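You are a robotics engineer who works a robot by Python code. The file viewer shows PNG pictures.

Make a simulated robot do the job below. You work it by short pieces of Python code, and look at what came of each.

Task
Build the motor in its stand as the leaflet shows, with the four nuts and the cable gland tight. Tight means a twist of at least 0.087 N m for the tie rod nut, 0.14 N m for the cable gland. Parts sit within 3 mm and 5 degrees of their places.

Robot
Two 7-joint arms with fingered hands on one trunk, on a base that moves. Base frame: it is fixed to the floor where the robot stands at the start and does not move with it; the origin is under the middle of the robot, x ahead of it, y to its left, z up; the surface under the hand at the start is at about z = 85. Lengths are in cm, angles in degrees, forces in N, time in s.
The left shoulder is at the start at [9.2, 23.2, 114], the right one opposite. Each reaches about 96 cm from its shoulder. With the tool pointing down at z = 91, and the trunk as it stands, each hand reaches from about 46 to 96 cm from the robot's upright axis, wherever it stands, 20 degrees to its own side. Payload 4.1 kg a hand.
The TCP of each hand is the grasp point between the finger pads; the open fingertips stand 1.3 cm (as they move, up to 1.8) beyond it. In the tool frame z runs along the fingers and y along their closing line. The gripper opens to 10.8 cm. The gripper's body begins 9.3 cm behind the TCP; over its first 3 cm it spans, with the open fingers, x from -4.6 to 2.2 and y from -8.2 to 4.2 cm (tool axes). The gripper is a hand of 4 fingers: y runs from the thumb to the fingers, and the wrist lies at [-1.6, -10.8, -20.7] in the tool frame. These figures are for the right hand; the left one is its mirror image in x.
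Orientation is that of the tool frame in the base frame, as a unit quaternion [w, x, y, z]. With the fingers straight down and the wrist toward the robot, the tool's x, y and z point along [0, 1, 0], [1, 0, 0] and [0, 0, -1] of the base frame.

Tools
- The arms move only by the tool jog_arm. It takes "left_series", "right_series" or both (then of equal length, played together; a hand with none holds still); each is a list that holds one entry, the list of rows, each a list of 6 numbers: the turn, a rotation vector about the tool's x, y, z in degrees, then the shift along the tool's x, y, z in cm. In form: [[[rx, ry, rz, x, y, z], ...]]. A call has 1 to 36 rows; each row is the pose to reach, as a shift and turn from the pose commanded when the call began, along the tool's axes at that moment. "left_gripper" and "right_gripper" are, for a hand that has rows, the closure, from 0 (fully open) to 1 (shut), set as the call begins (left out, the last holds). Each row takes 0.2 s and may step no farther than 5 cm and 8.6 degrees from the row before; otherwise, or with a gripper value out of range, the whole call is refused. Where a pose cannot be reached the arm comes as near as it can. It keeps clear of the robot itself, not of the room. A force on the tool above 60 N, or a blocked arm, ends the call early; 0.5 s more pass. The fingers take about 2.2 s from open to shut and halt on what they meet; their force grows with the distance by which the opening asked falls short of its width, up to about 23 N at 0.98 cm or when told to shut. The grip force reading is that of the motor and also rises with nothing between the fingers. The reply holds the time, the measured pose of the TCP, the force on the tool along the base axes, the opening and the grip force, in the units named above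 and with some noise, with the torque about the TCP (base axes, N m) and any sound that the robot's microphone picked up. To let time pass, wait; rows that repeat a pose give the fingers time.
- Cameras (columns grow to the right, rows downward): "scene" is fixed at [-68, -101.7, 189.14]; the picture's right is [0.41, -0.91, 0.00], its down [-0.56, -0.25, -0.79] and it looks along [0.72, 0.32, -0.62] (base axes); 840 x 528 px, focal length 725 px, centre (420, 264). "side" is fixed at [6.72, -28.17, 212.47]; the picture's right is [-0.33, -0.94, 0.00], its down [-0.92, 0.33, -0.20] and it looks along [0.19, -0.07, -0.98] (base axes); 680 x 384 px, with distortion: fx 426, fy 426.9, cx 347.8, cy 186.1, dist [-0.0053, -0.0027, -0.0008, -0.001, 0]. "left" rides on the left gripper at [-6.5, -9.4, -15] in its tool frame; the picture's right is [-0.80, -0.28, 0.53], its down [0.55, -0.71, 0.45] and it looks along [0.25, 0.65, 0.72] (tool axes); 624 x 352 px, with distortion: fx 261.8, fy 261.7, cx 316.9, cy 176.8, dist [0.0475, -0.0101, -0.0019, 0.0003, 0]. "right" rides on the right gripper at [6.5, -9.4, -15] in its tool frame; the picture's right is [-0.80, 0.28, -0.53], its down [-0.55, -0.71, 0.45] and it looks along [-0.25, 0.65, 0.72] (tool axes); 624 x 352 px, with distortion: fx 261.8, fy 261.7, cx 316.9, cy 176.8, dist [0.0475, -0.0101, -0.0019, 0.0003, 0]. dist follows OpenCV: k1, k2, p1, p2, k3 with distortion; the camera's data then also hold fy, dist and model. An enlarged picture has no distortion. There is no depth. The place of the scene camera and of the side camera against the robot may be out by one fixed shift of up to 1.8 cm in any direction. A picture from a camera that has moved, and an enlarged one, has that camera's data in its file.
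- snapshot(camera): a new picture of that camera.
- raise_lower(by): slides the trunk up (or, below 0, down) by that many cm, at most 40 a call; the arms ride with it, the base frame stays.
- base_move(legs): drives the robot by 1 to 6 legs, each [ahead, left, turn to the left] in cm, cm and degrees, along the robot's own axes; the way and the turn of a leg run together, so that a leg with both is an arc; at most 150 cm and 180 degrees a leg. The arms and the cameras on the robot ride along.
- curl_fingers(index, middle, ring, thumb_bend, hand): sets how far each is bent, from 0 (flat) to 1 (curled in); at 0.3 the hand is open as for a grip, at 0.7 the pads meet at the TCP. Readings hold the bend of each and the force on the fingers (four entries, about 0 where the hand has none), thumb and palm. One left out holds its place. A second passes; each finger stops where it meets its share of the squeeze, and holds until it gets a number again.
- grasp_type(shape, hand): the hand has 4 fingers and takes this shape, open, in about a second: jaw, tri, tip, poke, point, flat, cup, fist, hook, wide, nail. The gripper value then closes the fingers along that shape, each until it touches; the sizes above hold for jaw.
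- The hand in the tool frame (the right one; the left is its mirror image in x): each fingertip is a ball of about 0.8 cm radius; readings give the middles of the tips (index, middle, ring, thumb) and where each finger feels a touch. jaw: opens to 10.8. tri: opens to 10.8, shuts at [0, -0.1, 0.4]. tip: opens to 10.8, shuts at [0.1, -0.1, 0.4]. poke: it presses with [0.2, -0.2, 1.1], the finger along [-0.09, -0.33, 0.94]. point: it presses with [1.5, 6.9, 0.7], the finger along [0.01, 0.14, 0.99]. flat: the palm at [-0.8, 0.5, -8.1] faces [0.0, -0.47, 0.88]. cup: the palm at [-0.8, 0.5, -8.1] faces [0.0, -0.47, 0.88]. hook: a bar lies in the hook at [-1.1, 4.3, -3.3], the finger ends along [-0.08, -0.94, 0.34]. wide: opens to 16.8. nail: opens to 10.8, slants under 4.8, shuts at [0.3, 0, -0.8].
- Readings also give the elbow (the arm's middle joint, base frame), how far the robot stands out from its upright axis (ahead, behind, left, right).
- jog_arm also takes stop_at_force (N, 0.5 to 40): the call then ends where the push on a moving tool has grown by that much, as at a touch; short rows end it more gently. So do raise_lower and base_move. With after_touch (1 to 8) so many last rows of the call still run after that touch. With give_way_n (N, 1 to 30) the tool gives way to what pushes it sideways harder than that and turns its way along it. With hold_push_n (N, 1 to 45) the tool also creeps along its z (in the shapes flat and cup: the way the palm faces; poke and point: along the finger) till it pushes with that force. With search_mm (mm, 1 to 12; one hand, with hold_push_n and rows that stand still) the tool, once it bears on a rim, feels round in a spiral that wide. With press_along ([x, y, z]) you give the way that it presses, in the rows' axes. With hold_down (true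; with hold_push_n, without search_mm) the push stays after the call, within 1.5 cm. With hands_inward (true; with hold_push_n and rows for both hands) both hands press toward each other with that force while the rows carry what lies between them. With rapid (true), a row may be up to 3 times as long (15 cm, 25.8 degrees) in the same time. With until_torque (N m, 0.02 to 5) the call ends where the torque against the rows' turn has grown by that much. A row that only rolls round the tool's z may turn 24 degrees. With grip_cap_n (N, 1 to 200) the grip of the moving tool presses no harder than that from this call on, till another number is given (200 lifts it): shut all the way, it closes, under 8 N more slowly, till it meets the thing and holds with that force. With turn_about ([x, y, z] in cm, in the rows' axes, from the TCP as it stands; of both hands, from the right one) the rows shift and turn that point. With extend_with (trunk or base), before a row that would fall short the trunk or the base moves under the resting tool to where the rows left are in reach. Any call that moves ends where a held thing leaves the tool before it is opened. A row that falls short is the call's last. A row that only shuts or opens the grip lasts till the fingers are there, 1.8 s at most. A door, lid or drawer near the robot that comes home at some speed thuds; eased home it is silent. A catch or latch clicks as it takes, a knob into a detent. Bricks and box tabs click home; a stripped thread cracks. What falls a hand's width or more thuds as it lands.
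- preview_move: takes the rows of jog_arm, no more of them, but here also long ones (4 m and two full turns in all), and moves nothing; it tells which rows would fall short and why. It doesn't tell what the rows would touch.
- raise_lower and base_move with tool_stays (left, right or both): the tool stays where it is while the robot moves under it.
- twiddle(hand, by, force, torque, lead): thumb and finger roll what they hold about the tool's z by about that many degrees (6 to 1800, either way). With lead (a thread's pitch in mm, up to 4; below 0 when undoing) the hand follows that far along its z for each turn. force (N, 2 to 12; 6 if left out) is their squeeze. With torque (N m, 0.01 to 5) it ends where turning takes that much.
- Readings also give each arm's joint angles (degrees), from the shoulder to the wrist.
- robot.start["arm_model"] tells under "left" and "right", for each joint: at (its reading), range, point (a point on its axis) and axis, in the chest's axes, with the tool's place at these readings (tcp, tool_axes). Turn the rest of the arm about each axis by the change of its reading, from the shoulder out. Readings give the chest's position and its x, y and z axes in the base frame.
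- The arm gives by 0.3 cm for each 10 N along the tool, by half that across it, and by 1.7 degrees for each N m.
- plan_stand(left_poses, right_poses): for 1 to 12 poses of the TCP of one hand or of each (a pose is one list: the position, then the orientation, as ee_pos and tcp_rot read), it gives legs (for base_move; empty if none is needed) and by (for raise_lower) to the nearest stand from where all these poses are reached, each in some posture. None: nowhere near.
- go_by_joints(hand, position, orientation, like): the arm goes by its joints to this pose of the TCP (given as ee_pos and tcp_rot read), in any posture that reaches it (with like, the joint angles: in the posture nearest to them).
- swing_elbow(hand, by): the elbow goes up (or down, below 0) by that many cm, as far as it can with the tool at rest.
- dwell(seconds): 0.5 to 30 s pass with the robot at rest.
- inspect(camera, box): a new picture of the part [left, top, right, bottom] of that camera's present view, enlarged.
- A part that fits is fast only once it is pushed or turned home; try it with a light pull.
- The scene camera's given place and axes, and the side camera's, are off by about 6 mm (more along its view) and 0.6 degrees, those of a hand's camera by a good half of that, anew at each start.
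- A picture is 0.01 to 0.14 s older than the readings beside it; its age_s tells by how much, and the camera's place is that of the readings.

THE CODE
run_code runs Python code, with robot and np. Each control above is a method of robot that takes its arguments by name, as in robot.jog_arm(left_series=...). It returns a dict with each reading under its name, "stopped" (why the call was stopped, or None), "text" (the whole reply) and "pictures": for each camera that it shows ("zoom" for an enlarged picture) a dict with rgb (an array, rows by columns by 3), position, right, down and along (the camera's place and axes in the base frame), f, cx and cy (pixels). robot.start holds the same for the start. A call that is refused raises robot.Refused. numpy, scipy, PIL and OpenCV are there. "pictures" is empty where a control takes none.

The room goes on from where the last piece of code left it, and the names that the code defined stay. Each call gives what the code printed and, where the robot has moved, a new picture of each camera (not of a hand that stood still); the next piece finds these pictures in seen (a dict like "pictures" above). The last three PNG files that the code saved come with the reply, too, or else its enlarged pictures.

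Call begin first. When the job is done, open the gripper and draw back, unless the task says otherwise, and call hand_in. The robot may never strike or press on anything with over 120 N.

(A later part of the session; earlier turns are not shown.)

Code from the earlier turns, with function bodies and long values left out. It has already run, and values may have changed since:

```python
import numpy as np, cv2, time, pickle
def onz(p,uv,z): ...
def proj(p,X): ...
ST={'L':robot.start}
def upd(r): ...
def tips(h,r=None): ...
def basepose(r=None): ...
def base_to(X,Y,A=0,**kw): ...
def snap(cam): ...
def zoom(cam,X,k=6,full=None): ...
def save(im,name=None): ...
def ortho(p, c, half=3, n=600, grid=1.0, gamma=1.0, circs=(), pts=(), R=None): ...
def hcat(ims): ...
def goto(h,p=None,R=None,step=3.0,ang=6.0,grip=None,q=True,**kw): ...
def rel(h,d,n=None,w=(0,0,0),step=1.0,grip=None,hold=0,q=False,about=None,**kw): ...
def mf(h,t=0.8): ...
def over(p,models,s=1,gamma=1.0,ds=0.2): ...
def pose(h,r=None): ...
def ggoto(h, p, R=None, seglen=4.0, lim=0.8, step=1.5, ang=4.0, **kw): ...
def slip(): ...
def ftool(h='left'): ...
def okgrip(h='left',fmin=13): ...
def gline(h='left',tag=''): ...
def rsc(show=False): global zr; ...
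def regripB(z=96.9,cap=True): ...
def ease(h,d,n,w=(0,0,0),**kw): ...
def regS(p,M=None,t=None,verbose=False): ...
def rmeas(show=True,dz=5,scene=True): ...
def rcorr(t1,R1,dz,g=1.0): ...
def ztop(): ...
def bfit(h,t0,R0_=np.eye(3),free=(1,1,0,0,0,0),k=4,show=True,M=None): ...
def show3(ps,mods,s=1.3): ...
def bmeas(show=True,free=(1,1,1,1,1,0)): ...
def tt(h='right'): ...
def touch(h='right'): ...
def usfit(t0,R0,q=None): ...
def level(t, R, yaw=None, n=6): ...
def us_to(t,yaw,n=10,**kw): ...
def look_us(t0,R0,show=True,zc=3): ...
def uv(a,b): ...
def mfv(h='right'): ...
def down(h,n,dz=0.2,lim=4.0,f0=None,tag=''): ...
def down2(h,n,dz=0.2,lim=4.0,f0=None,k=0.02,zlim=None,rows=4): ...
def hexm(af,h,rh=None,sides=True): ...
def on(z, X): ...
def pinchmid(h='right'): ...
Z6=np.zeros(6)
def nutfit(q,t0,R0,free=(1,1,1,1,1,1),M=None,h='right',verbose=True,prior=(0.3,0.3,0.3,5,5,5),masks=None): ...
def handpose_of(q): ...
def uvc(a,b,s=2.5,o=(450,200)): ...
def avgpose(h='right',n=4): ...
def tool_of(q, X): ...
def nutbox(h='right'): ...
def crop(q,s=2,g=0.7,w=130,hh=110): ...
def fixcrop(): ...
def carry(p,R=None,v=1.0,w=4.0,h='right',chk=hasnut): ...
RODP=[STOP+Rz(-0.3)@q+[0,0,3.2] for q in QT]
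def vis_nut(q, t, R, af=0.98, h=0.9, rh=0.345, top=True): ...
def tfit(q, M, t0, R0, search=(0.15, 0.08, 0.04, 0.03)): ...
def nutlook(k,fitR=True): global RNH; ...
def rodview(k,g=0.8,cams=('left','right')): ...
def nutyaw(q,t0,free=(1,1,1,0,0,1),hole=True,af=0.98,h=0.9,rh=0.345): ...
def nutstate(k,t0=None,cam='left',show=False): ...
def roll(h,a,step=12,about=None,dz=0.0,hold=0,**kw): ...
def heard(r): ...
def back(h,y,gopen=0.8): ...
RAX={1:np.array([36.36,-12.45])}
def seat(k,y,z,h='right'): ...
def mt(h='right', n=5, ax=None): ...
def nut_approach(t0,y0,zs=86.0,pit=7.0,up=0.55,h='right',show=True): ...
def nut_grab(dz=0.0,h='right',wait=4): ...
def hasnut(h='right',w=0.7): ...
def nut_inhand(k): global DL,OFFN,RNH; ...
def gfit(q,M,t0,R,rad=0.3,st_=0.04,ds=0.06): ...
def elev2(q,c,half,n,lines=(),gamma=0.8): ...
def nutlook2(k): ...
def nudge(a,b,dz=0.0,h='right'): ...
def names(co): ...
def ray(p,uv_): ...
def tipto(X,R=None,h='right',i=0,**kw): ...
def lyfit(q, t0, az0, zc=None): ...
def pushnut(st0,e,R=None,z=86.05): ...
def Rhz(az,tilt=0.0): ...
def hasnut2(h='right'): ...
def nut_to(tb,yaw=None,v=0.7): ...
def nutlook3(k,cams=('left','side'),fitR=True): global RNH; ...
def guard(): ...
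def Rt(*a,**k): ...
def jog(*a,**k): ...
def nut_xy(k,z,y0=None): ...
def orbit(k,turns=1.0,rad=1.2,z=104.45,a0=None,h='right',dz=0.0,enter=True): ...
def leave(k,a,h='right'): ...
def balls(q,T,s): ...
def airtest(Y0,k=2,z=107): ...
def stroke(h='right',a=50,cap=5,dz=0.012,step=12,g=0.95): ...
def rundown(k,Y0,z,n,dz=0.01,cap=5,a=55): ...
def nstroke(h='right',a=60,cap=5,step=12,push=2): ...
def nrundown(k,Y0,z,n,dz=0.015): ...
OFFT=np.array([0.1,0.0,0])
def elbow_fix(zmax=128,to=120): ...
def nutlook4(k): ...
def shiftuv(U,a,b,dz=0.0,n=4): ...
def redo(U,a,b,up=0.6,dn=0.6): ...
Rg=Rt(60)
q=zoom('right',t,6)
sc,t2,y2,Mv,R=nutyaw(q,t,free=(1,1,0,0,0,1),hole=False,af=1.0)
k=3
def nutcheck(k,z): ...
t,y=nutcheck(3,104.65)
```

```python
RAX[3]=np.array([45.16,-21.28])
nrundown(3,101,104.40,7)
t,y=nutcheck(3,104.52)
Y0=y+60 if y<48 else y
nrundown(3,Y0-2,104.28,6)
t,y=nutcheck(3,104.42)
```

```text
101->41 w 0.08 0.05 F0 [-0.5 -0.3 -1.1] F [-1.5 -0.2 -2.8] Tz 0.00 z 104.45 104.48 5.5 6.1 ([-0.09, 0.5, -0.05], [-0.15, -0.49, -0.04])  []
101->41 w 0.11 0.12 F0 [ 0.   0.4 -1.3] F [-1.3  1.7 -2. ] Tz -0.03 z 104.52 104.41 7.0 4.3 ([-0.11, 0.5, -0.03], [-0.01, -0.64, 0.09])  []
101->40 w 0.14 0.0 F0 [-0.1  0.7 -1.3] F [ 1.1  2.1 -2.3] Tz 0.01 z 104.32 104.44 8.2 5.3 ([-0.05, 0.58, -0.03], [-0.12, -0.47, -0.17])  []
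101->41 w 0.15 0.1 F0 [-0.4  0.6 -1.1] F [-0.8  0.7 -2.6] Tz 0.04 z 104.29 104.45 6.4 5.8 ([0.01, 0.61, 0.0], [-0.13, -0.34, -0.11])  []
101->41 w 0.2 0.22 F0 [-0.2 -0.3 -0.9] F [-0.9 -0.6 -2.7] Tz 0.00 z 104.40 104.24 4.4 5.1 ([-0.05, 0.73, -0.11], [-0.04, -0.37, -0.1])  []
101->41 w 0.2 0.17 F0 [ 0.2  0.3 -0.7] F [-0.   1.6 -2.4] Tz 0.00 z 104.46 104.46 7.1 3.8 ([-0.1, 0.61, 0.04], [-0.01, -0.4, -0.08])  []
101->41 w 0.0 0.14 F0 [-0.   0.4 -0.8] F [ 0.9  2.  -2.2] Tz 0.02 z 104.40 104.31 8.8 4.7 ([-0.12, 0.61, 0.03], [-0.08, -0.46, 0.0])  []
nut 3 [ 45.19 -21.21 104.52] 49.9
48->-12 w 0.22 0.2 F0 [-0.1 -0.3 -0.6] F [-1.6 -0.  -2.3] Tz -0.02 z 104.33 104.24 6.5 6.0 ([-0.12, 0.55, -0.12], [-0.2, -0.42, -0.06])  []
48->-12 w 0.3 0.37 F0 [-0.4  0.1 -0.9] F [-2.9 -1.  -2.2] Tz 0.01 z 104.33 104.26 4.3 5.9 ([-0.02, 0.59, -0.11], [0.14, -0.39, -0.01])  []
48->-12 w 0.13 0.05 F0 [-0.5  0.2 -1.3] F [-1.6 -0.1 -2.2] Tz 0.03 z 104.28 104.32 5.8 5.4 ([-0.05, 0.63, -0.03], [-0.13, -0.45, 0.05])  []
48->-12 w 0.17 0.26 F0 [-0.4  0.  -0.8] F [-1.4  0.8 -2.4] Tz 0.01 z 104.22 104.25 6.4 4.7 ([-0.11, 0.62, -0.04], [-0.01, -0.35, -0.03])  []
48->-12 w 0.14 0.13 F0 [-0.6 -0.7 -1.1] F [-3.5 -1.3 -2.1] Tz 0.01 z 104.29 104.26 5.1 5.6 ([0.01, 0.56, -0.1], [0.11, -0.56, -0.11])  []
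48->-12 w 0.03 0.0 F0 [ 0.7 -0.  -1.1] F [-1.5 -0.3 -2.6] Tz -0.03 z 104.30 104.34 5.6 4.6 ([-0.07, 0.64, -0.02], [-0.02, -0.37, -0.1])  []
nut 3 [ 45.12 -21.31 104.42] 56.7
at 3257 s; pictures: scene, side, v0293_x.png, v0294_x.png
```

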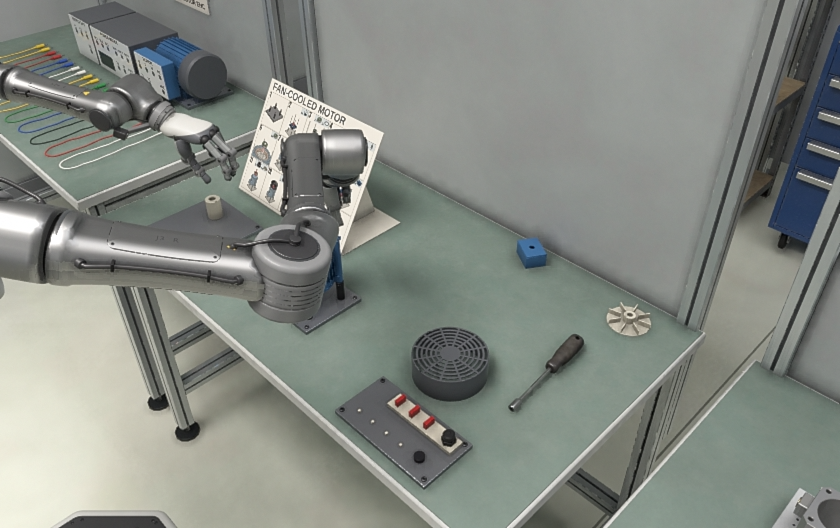

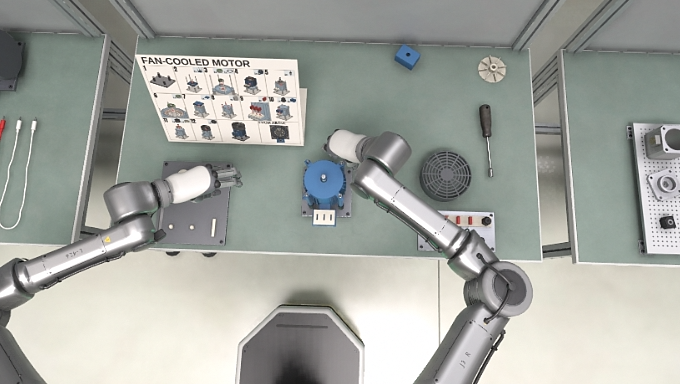

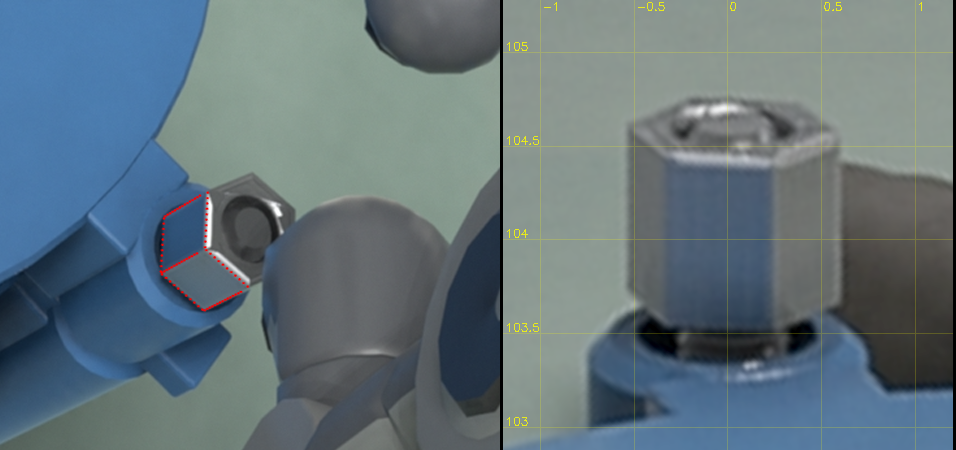

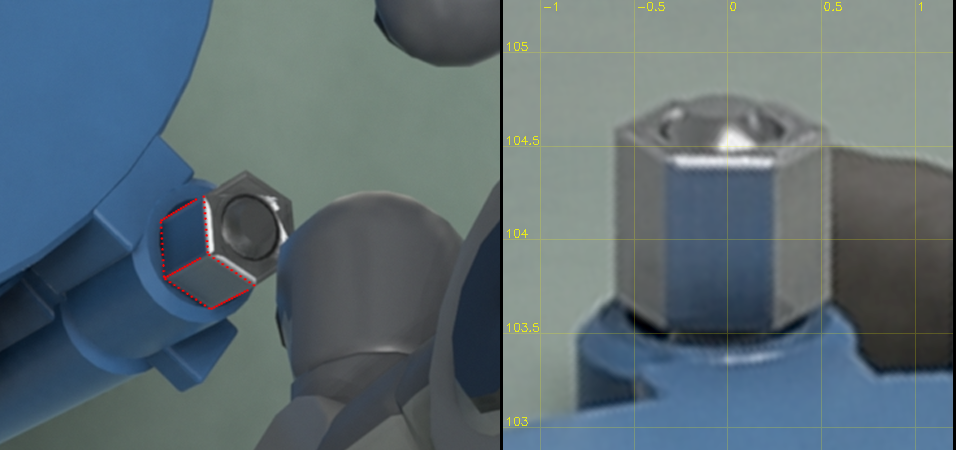

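```python
nrundown(3,55,104.2,5)
t,y=nutcheck(3,104.35)
ims=[]
for kk in (1,2,3):
    zl=zoom('left',RODP[kk],6); b,_=elev2(zl,RODP[kk]+[0,0,-0.5],1.2,450); ims.append(b)
save(hcat(ims))
```

```text
55->-5 w 0.21 0.17 F0 [ 0.   0.7 -0.7] F [ 1.7  1.9 -2.9] Tz 0.02 z 104.22 104.26 8.6 5.1 ([-0.1, 0.6, -0.01], [-0.25, -0.48, -0.1])  []
55->-5 w 0.14 0.15 F0 [-0.2 -0.2 -0.7] F [-0.6  1.8 -2.4] Tz 0.04 z 104.17 104.23 8.2 4.7 ([-0.15, 0.59, 0.02], [-0.33, -0.43, 0.01])  []
55->37 w 0.27 0.11 F0 [-0.   1.2 -0.6] F [ 0.3  1.2 -0.7] Tz -0.01 z 104.33 104.24 0.0 1.0 ([-0.08, 0.45, -0.04], [-0.36, -0.53, -0.16]) stopped in row 3 (right hand): the held thing left the tool; the commanded pose is now the measured one []
55->34 w 0.36 0.24 F0 [-0.   0.6 -0.9] F [ 0.2  0.5 -0.9] Tz -0.03 z 104.42 104.19 0.1 2.7 ([0.08, 0.68, -0.02], [-0.01, -0.56, -0.04]) stopped in row 4 (right hand): the held thing left the tool; the commanded pose is now the measured one []
55->-5 w 0.21 0.22 F0 [ 0.1 -0.2 -1.2] F [-2.  -0.6 -2.9] Tz 0.01 z 104.19 104.30 5.7 4.6 ([0.04, 0.6, -0.07], [0.08, -0.51, -0.02])  []
nut 3 [ 45.2  -21.23 104.35] 57.6
at 3300 s; pictures: scene, side, v0295_x.png, v0296_x.png
```

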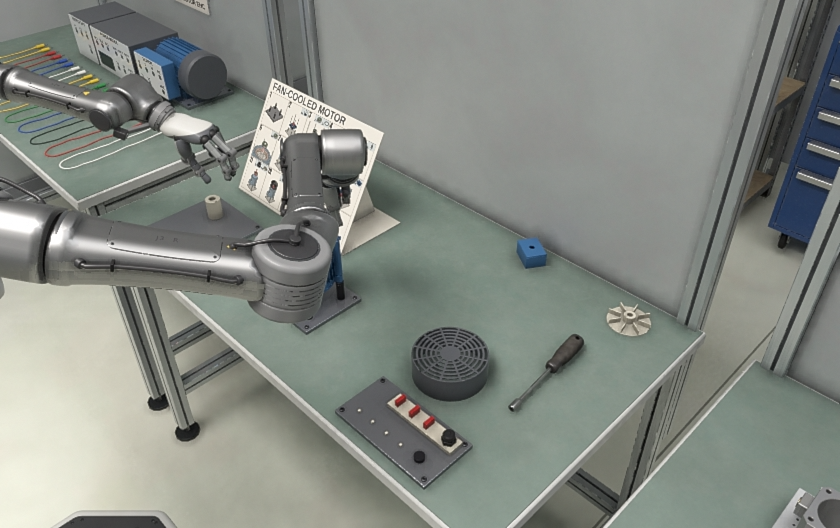

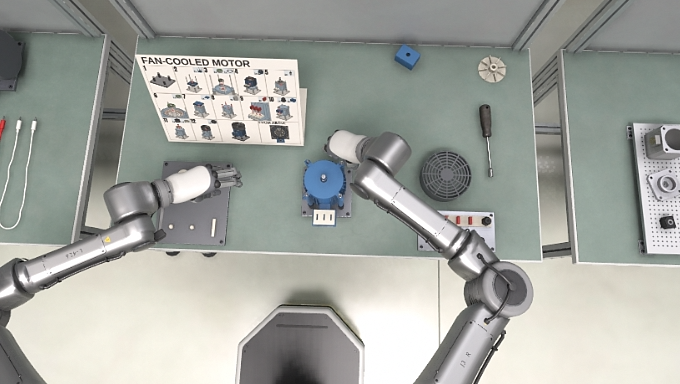

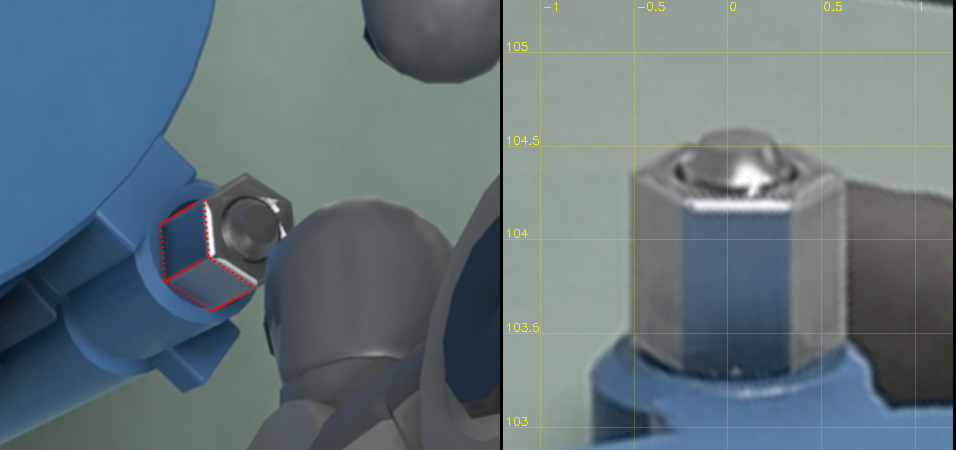

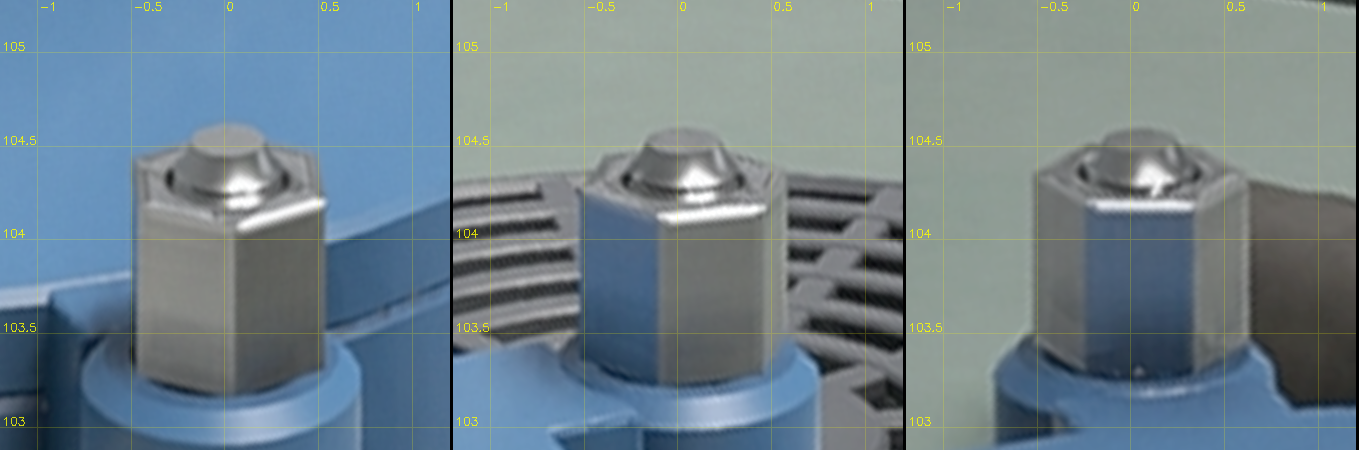

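```python
P,Rh=pose('right')
goto('right',P+[0,0,8],Rh,step=2)
ggoto('right',np.array([30,-45,118.]),Rt(70))
ggoto('right',np.array([15,-70,118.]),Rt(75,-10,15))
print(ST['L']['right_joint angles'],ST['L']['right_elbow'])
print({k:v for k,v in ST['L'].items() if not k.startswith(('right','left','stopped','text','pictures'))})
```

```text
R p [ 30.15 -45.04 117.87] ypr [69.4  0.1  0. ] F [ 0.3 -0.5 -0.1] T [-0.03  0.02 -0.03] w 1.33 g 0.1 stop: None
right {'leafA': 59.4, 'leafH': 48.7, 'wall': 55.7, 'table': 40.9, 'motor': 36.8, 'rotor': 83.8, 'cover': 40.6} elb [ -5.2 -66.3 141.5]
R p [ 14.89 -70.11 117.97] ypr [ 75.3 -10.   15.2] F [ 0.2  0.2 -0.5] T [-0.02  0.02 -0.01] w 1.33 g 0.0 stop: None
right {'leafA': 81.5, 'leafH': 74.2, 'wall': 65.6, 'table': 41.3, 'motor': 52.8, 'rotor': 84.3, 'cover': 48.2} elb [-11.9 -66.6 147. ]
[27.1, 103.0, -37.2, 84.7, 133.5, -89.6, -77.3] [-35.04, -57.94, 147.01]
{'clock': 3319.7, 'trunk travel left (down, up)': [-89.1, 4.9], 'robot x, y, heading': [-24.73, 3.44, -20.8], 'stands out': [65.9, 28.9, 60.6, 78.4], 'chest position': [-24.11, 3.03, 138.36], 'chest axes': [[0.9331, -0.3595, -0.0031], [0.3595, 0.9331, 0.0012], [0.0025, -0.0023, 1.0]], 'arm_model': {'left': {'at': [93.13, 32.09, -52.79, 97.33, 62.15, -104.07, 75.59], 'range': [[-66.0, 170.0], [-23.0, 147.0], [-147.0, 147.0], [2.0, 144.0], [-164.0, 164.0], [-115.0, 115.0], [-172.0, 172.0]], 'point': [[6.75, 16.88, 0.0], [8.91, 23.56, 2.18], [19.99, 26.21, 3.65], [46.38, 29.5, 8.22], [49.96, 19.94, 12.4], [56.02, 0.53, 23.92], [59.35, 0.51, 19.54]], 'axis': [[0.0007, -0.9562, -0.2929], [-0.0568, -0.2924, 0.9546], [-0.9646, -0.2304, -0.128], [0.2009, -0.3284, -0.9229], [-0.0461, 0.9379, -0.3437], [-0.7713, -0.2521, -0.5844], [-0.6045, 0.003, 0.7966]], 'slides': [False, False, False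, False, False, False, False], 'tcp': [66.91, -1.17, 3.27], 'tool_axes': [[-0.0008, 1.0, -0.0044], [1.0, 0.0008, 0.0034], [0.0034, -0.0044, -1.0]]}, 'right': {'at': [-52.89, 76.53, 91.97, 62.21, 97.32, -102.62, -47.08], 'range': [[-66.0, 170.0], [-23.0, 147.0], [-147.0, 147.0], [2.0, 144.0], [-164.0, 164.0], [-115.0, 115.0], [-172.0, 172.0]], 'point': [[6.75, -16.26, 0.09], [5.01, -23.36, 0.93], [0.34, -33.84, 0.49], [-8.46, -59.33, 1.6], [-6.38, -68.92, 6.62], [-1.26, -89.35, 16.76], [2.06, -89.37, 12.38]], 'axis': [[-0.0007, -0.9545, 0.2982], [-0.6051, 0.2378, 0.7598], [-0.4065, -0.9128, -0.0381], [-0.6283, 0.249, 0.737], [0.3972, -0.7119, 0.5792], [-0.5835, -0.683, -0.4394], [0.6044, -0.0039, -0.7966]], 'slides': [False, False, False, False, False, False, False], 'tcp': [9.63, -87.83, -3.91], 'tool_axes': [[0.0001, 1.0, -0.0048], [1.0, -0.0001, 0.0033], [0.0033, -0.0048, -1.0]]}}, 'heard': 'thud', 'fingers rolled': 180.0, 'strokes': 2}
at 3320 s; pictures: scene, right, side
```

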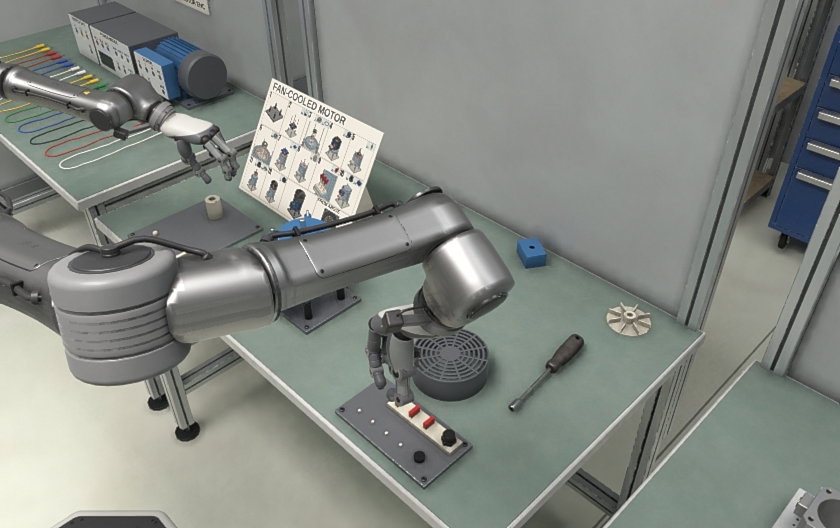

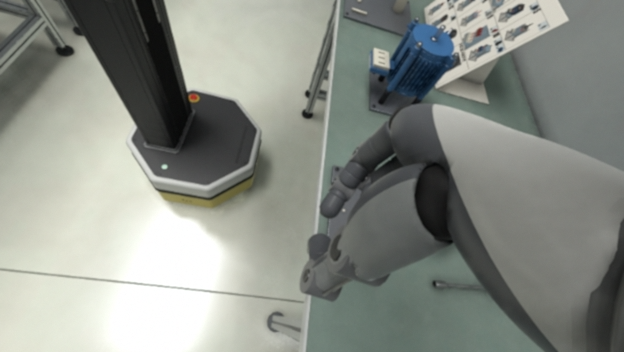

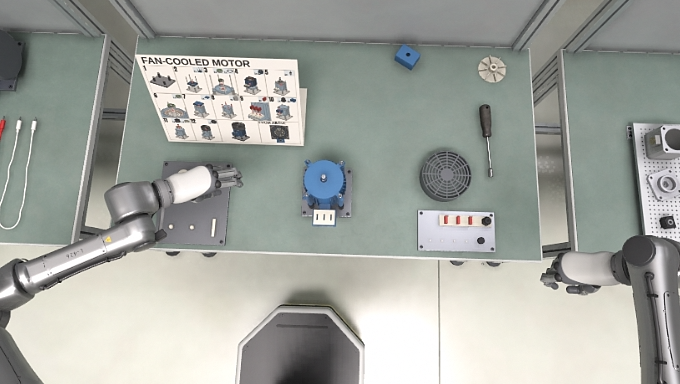

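```python
q=snap('right')
im=ortho(q,np.array([-40,-50,0.]),110,900,grid=20)
save(im)
for uv in [(65,50),(0,70),(80,5),(0,350),(0,200)]: print(uv,np.round(onz(q,np.array(uv,float),0),0))
```

```text
(65, 50) [-113.   45.    0.]
(0, 70) [-130.   22.    0.]
(80, 5) [-122.   83.    0.]
(0, 350) [-67. -94.   0.]
(0, 200) [-95. -43.   0.]
at 3320 s; pictures: v0297_x.png
```

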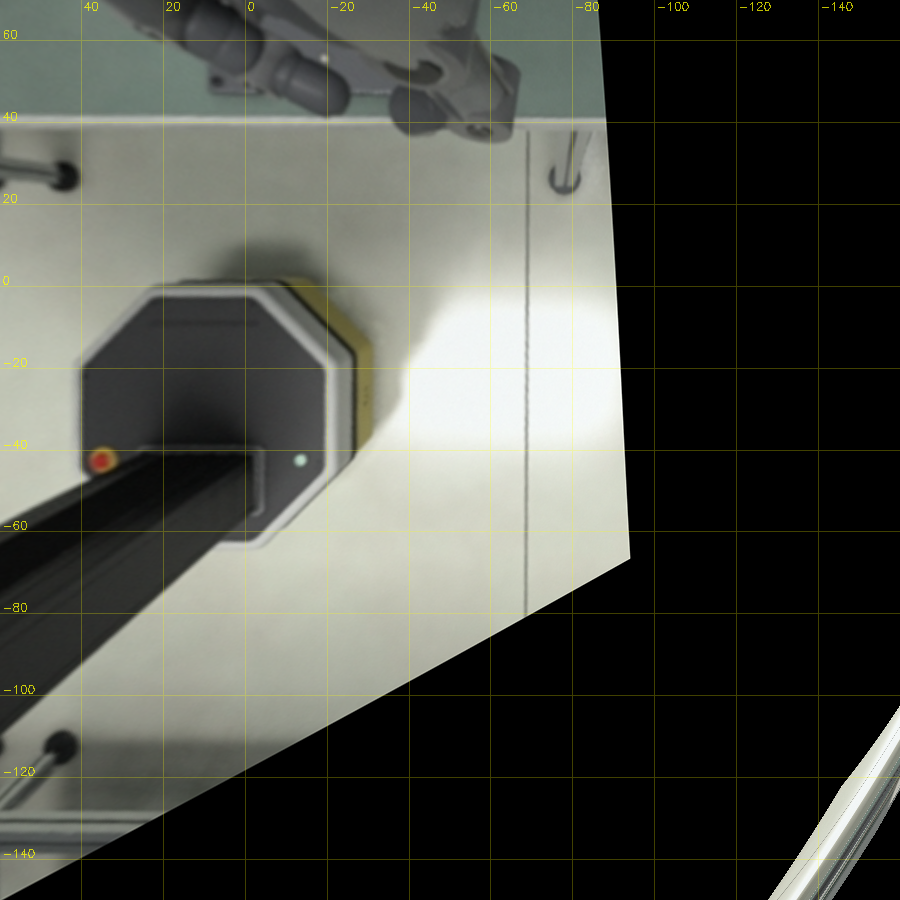

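```python
ggoto('right',np.array([22,-50,120.]),Rt(50))
ggoto('right',np.array([25,-33,118.]),Rt(25))
ggoto('left',np.array([30,12,114.]),Rt(-50,15))
ggoto('left',np.array([22,16,118.]),Rt(-40,10))
print(ST['L']['right_joint angles'],ST['L']['left_joint angles'],ST['L']['stands out'])
r=base_to(-40,-8,0); print(basepose())
r=base_to(-40,-62,0); print(basepose(),pose('right')[0],pose('left')[0])
```

```text
R p [ 21.96 -49.96 120.17] ypr [50.1 -0.1 -0.1] F [0.4 0.4 0. ] T [-0.06  0.03  0.04] w 1.33 g 0.0 stop: None
right {'leafA': 69.9, 'leafH': 57.4, 'wall': 63.6, 'table': 43.2, 'motor': 44.4, 'rotor': 84.3, 'cover': 46.4} elb [-15.2 -64.6 154.1]
R p [ 25.27 -33.17 117.95] ypr [25.3 -0.3 -0.2] F [-0.  -1.1 -0.5] T [-0.01 -0.03 -0.01] w 1.33 g 0.0 stop: None
right {'leafA': 58.0, 'leafH': 44.7, 'wall': 60.6, 'table': 41.0, 'motor': 31.6, 'rotor': 73.8, 'cover': 36.6} elb [  0.5 -48.7 110. ]
L p [ 30.09  11.91 113.81] ypr [-50.1  15.1   0.2] F [0.5 0.2 0.3] T [-0.02 -0.01  0.  ] w 4.66 g 0.0 stop: None
left {'leafA': 43.9, 'leafH': 33.2, 'wall': 56.8, 'table': 34.3, 'motor': 36.8, 'rotor': 36.3, 'cover': 75.3} elb [ -0.   52.3 131.2]
L p [ 22.13  16.04 118.11] ypr [-39.7  10.1   0.2] F [-0.6  0.6 -0.6] T [-0.01 -0.01 -0.02] w 4.66 g 0.1 stop: None
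left {'leafA': 53.7, 'leafH': 41.6, 'wall': 63.9, 'table': 99.0, 'motor': 44.4, 'rotor': 44.7, 'cover': 82.0} elb [ -3.   51.3 154.3]
[22.2, 32.1, 2.1, 144.2, 49.9, -115.7, 20.0] [111.6, 91.3, -144.7, 144.5, -2.4, -22.6, 93.3] [54.9, 28.9, 65.6, 50.7]
base [-40.24  -7.74   0.  ] None 
[-40.237  -7.744   0.   ]
base [-39.48 -62.17   0.5 ] None 
[-39.483 -62.169   0.5  ] [  9.902 -89.667 118.   ] [  6.569 -40.635 118.06 ]
at 3346 s; pictures: scene, right, left, side
```

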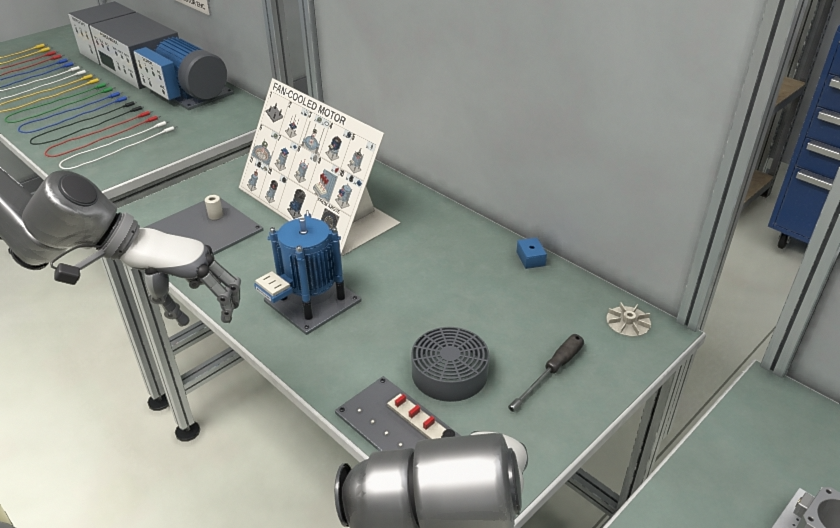

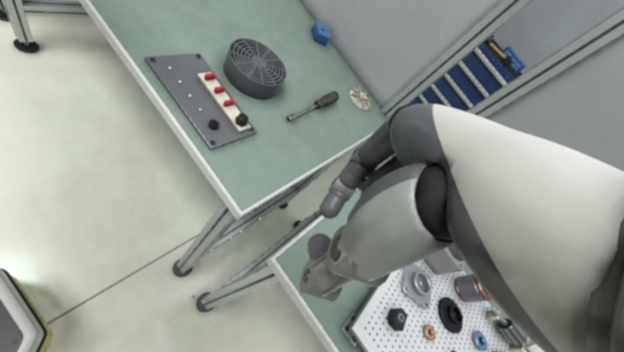

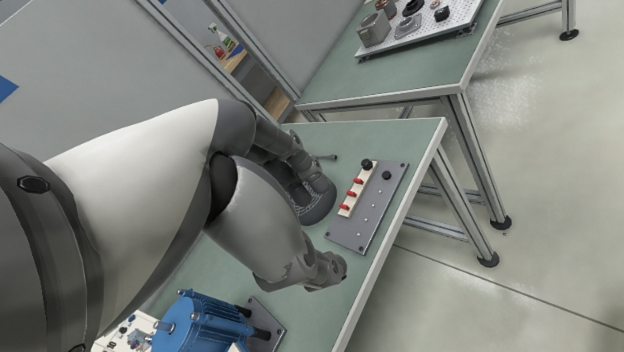

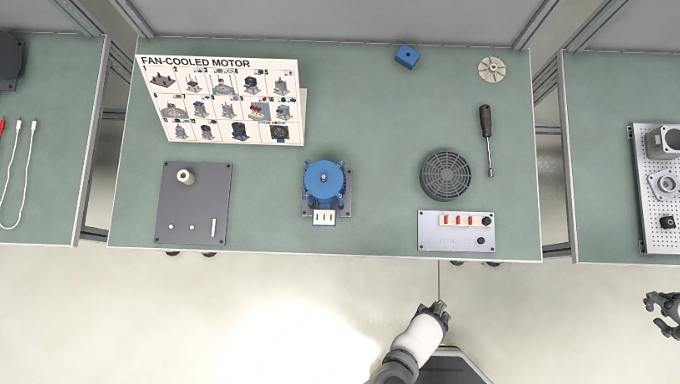

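```python
r=robot.raise_lower(by=-35,stop_at_force=10); upd(r); print(r['stopped'],pose('right')[0],pose('left')[0])
r=robot.raise_lower(by=-30,stop_at_force=10); upd(r); print(r['stopped'],pose('right')[0],pose('left')[0],r['chest position'],r['trunk travel left (down, up)'])
print(ST['L']['right_joint angles'],ST['L']['right_elbow'],ST['L']['left_elbow'])
```

```text
None [  9.718 -89.384  83.13 ] [  6.405 -40.237  83.1  ]
None [  9.938 -89.289  53.07 ] [  6.468 -40.234  52.93 ] [-59.06, -43.82, 73.44] [-24.0, 70.0]
[22.3, 32.1, 1.9, 143.9, 49.7, -115.5, 19.8] [-51.44, -92.9, 44.67] [-19.07, 1.91, 89.19]
at 3387 s; pictures: scene, right, left, side
```

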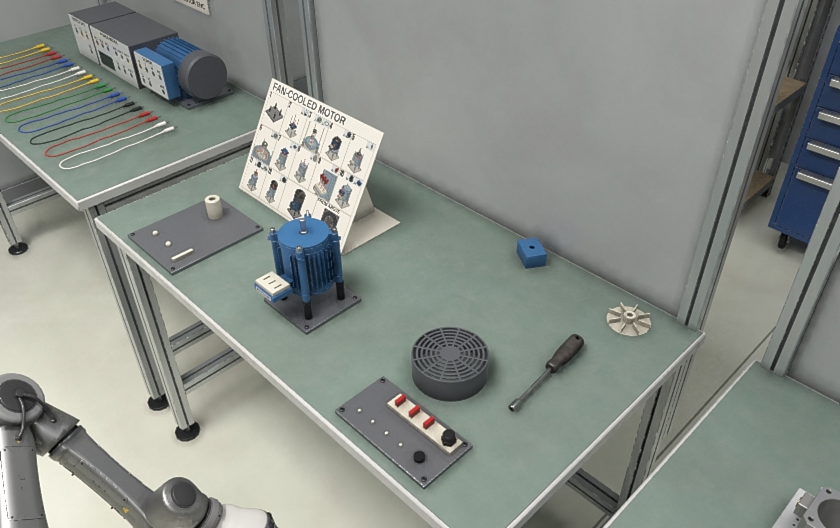

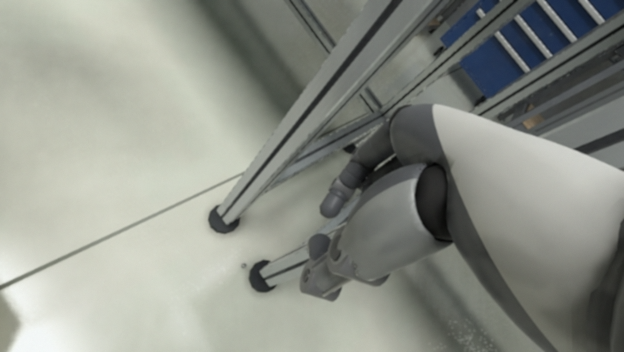

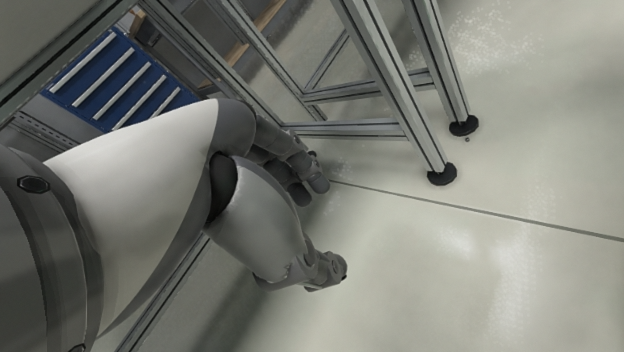

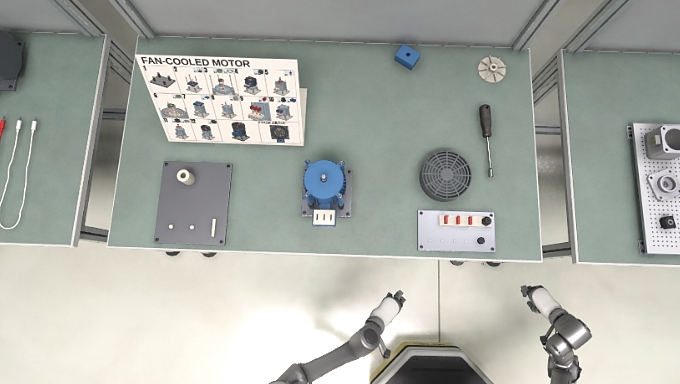

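```python
goto('right',np.array([12,-88,38.]),Rt(20),step=2.5); print(ST['L']['right_joint angles'],ST['L']['right_elbow'])
goto('left',np.array([9,-52,38.]),Rt(-50,15),step=2.5); print(ST['L']['left_joint angles'],ST['L']['left_elbow'])
r=robot.raise_lower(by=-20,stop_at_force=10); upd(r); print(r['stopped'],pose('right')[0],pose('left')[0],r['chest position'],r['trunk travel left (down, up)'])
q=snap('right'); save(ortho(q,np.array([24,-88,0.]),16,800,grid=4))
q=snap('left'); save(ortho(q,np.array([24,-88,0.]),16,800,grid=4))
```

```text
[7.9, 34.6, -16.4, 132.8, 28.9, -87.3, 19.9] [-60.94, -91.13, 42.12]
[75.2, 63.6, -119.7, 125.4, -28.6, -30.3, 110.1] [-7.45, -9.16, 73.85]
None [ 12.011 -88.076  17.97 ] [  8.981 -51.942  17.99 ] [-59.11, -43.86, 53.49] [-4.0, 90.0]
at 3406 s; pictures: scene, right, left, side, v0298_x.png, v0299_x.png
```

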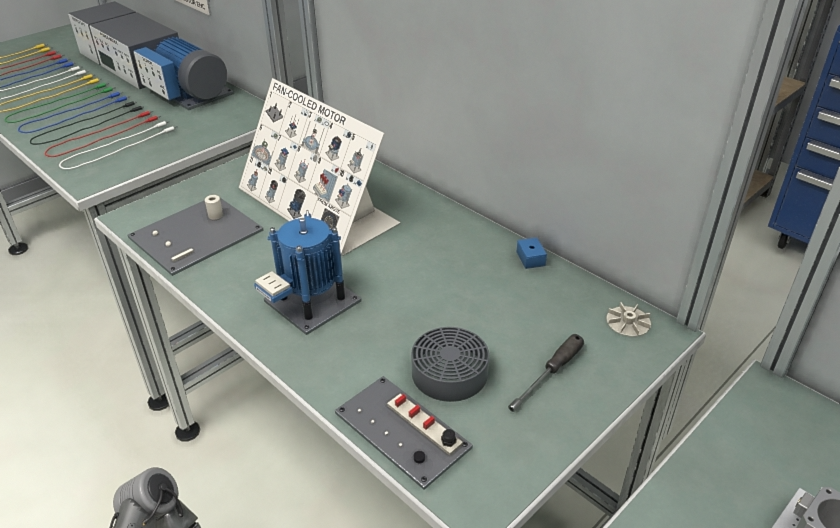

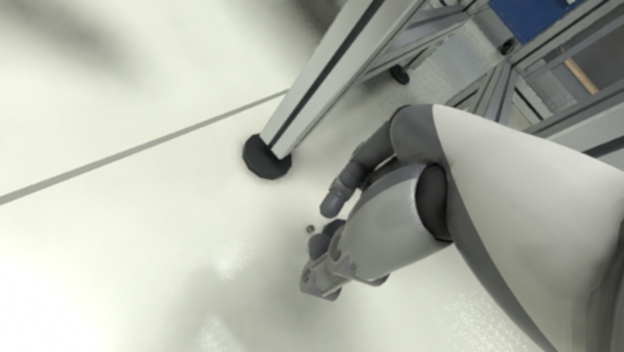

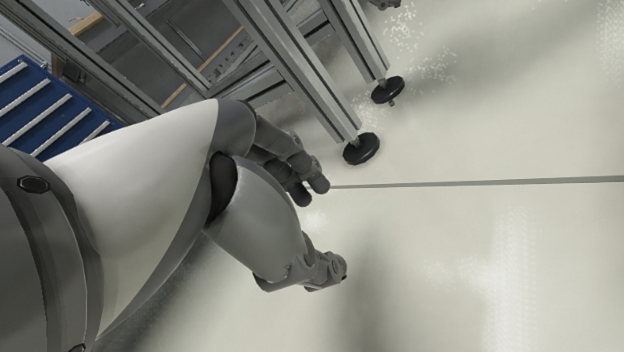

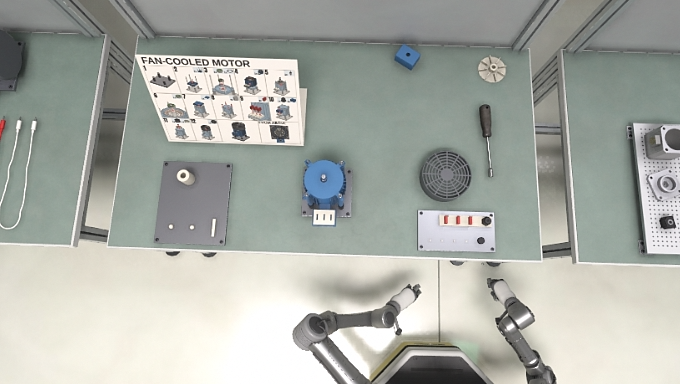

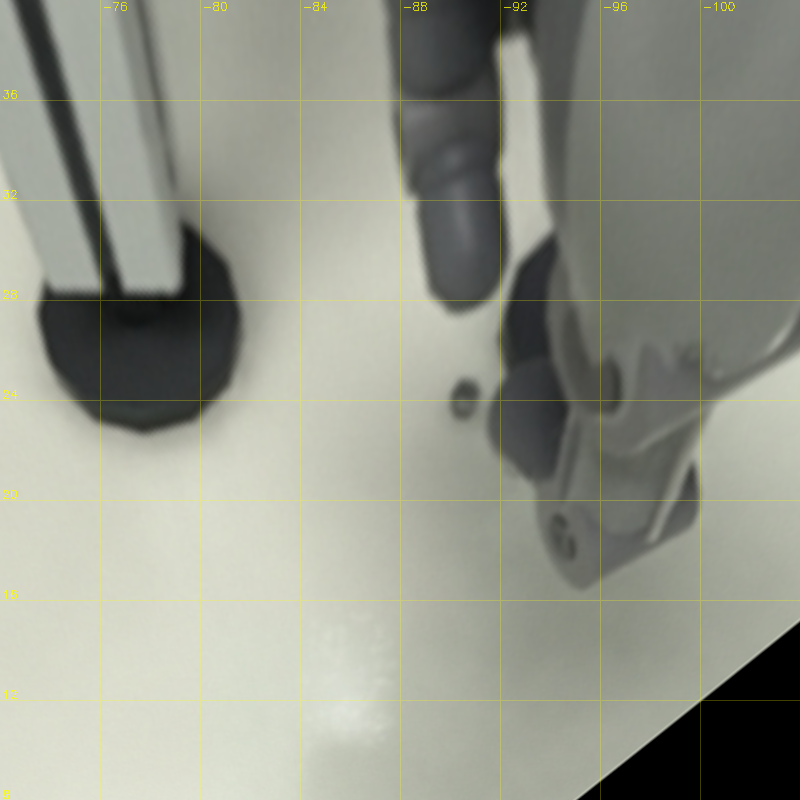

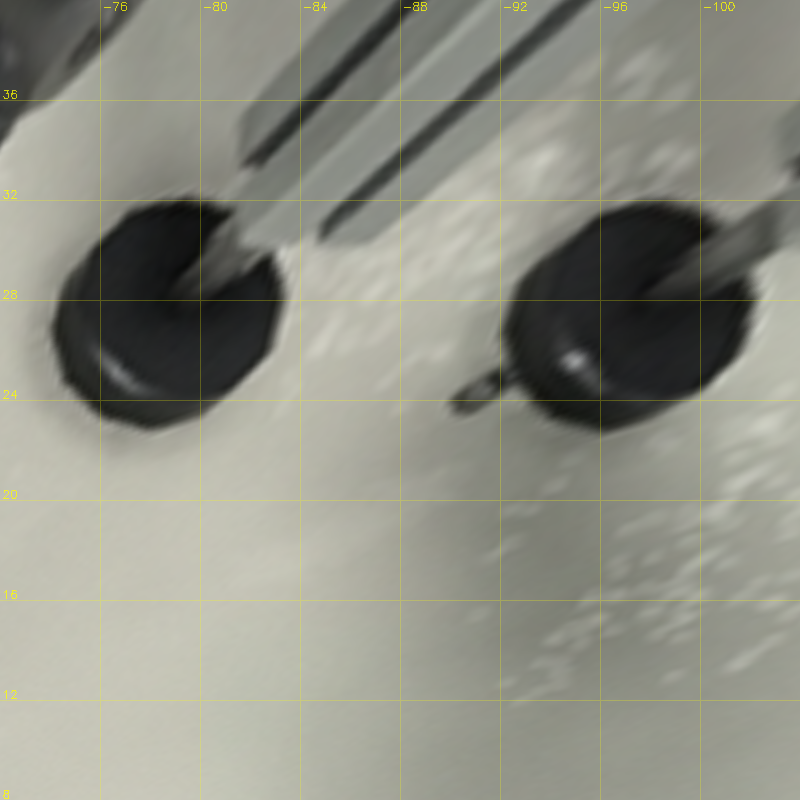

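```python
r=robot.swing_elbow(hand='right',by=22); upd(r); print(r['stopped'],r['right_joint angles'],r['right_elbow'])
goto('left',np.array([8,-58,11.]),Rt(-62,32),step=2); print(ST['L']['left_joint angles'],ST['L']['left_elbow'])
goto('right',np.array([13,-89,8.]),Rt(0,0,-22),step=1.5,ang=4); print(ST['L']['right_joint angles'],ST['L']['right_elbow'])
jog('right',[Z6]*3,grip=0.72,ok=True)
print(pose('right'),tips('right'))
q=zoom('right',np.array([23.85,-90.55,0.9]),6); sc,t,y,Mv,R=nutyaw(q,np.array([23.95,-90.55,0.9]),free=(1,1,0,0,0,1)); print(sc,t,y); save(over(q,[(Mv,t,R)],ds=0.05,s=1.3))
```

```text
None [29.7, 72.3, -58.8, 133.7, 26.9, -56.7, 60.2] [-59.87, -105.96, 43.2]
[20.2, 47.8, -56.3, 103.1, -80.0, 11.1, 120.6] [-21.76, -4.78, 28.4]
[30.1, 51.2, -70.6, 119.7, 3.0, -89.3, 70.9] [-53.06, -100.03, 32.12]
(array([ 13.001, -88.981,   8.01 ]), array([[-0.003,  1.   , -0.   ],
       [ 0.927,  0.003, -0.376],
       [-0.376, -0.001, -0.927]])) [[ 15.261 -88.576   8.697]
 [ 12.546 -87.868  13.127]
 [ 12.372 -89.256  14.575]
 [ 10.712 -88.7     8.879]]
4.5457463 [ 23.886 -90.57    0.816] 54.45106784314092
at 3412 s; pictures: scene, right, left, side, v0300_x.png
```

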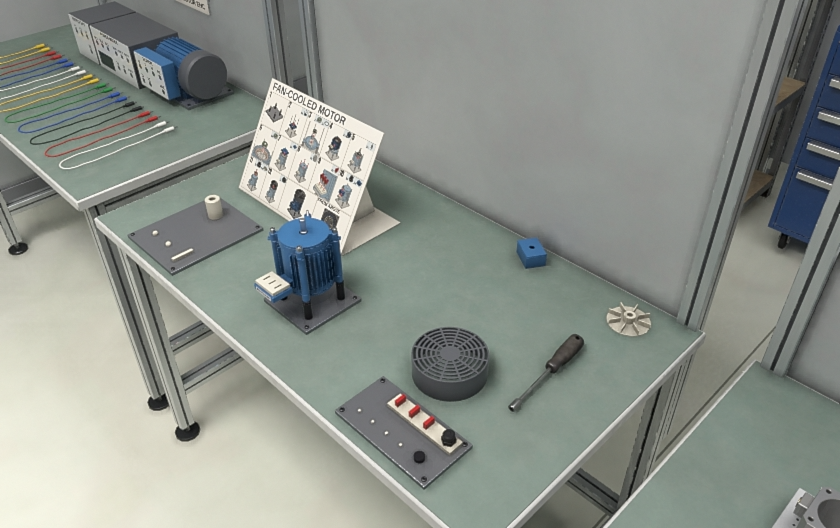

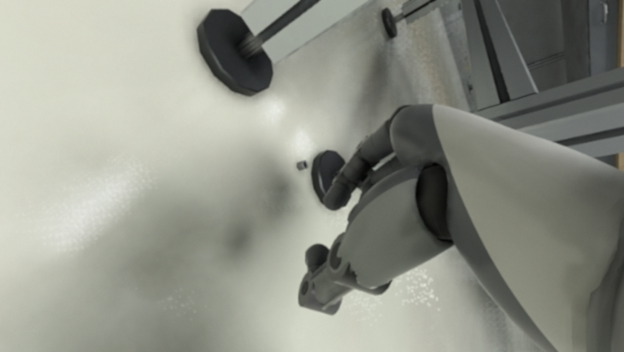

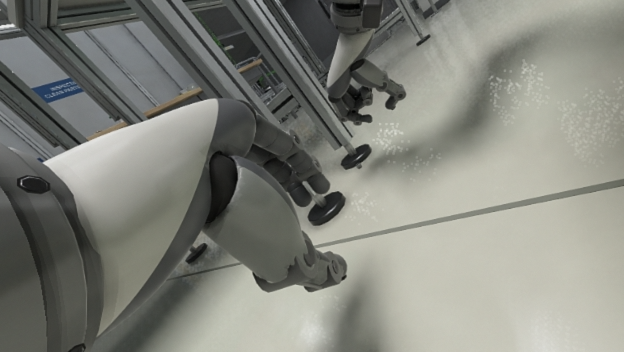

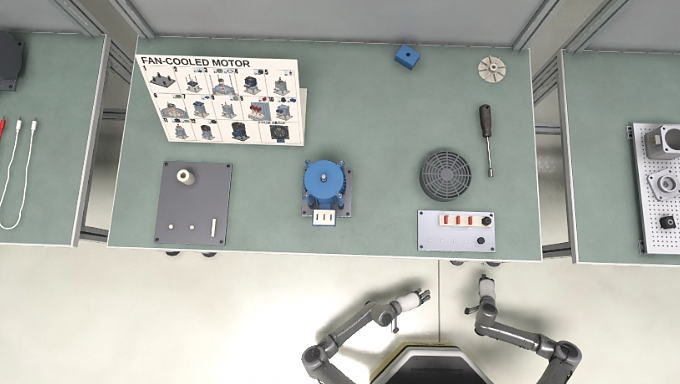

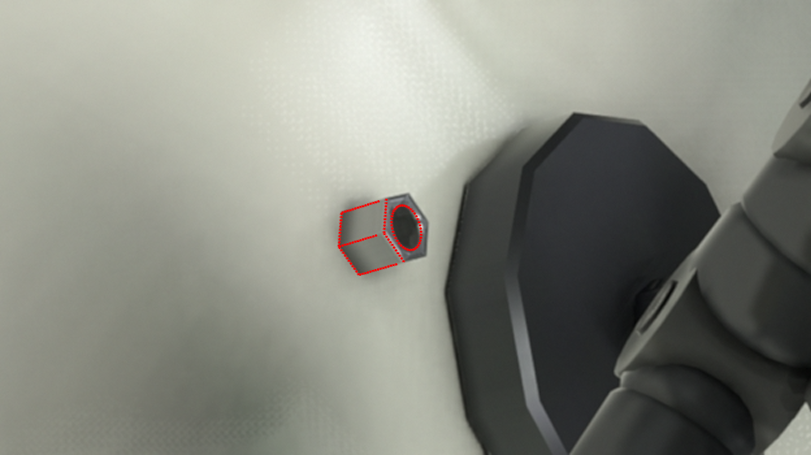

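```python
Rg=Rt(-2,4,-22); tF=np.array([23.89,-90.57,0.0])
tg=tF+[0,0,0.75]-Rg@np.array([0.25,0.03,0.0]); print(tg)
goto('right',np.array([17,tg[1]+1.0,4.0]),Rg,step=1.5)
P=pose('right')[0]; r=rel('right',tg+[0,0.6,2.6]-P,step=0.5,ok=True,stop_at_force=3); print(r['stopped'])
jog('right',[Z6]*3,grip=0.78,ok=True)
print(tips('right'))
save(hcat([zoom('left',tF+[0,0,3],4)['rgb'],zoom('right',tF+[0,0,1],3)['rgb']]))
```

```text
[ 23.845 -90.8     0.841]
R p [ 23.8  -90.15   3.54] ypr [ -2.4   3.9 -22. ] F [-1.1  0.2  0.3] T [-0.    0.01 -0.02] w 2.94 g 0.1 stop: None
None
[[ 25.734 -89.782   4.303]
 [ 23.03  -88.998   8.634]
 [ 22.666 -90.429   9.977]
 [ 21.719 -89.699   4.235]]
at 3418 s; pictures: scene, right, side, v0301_x.png
```

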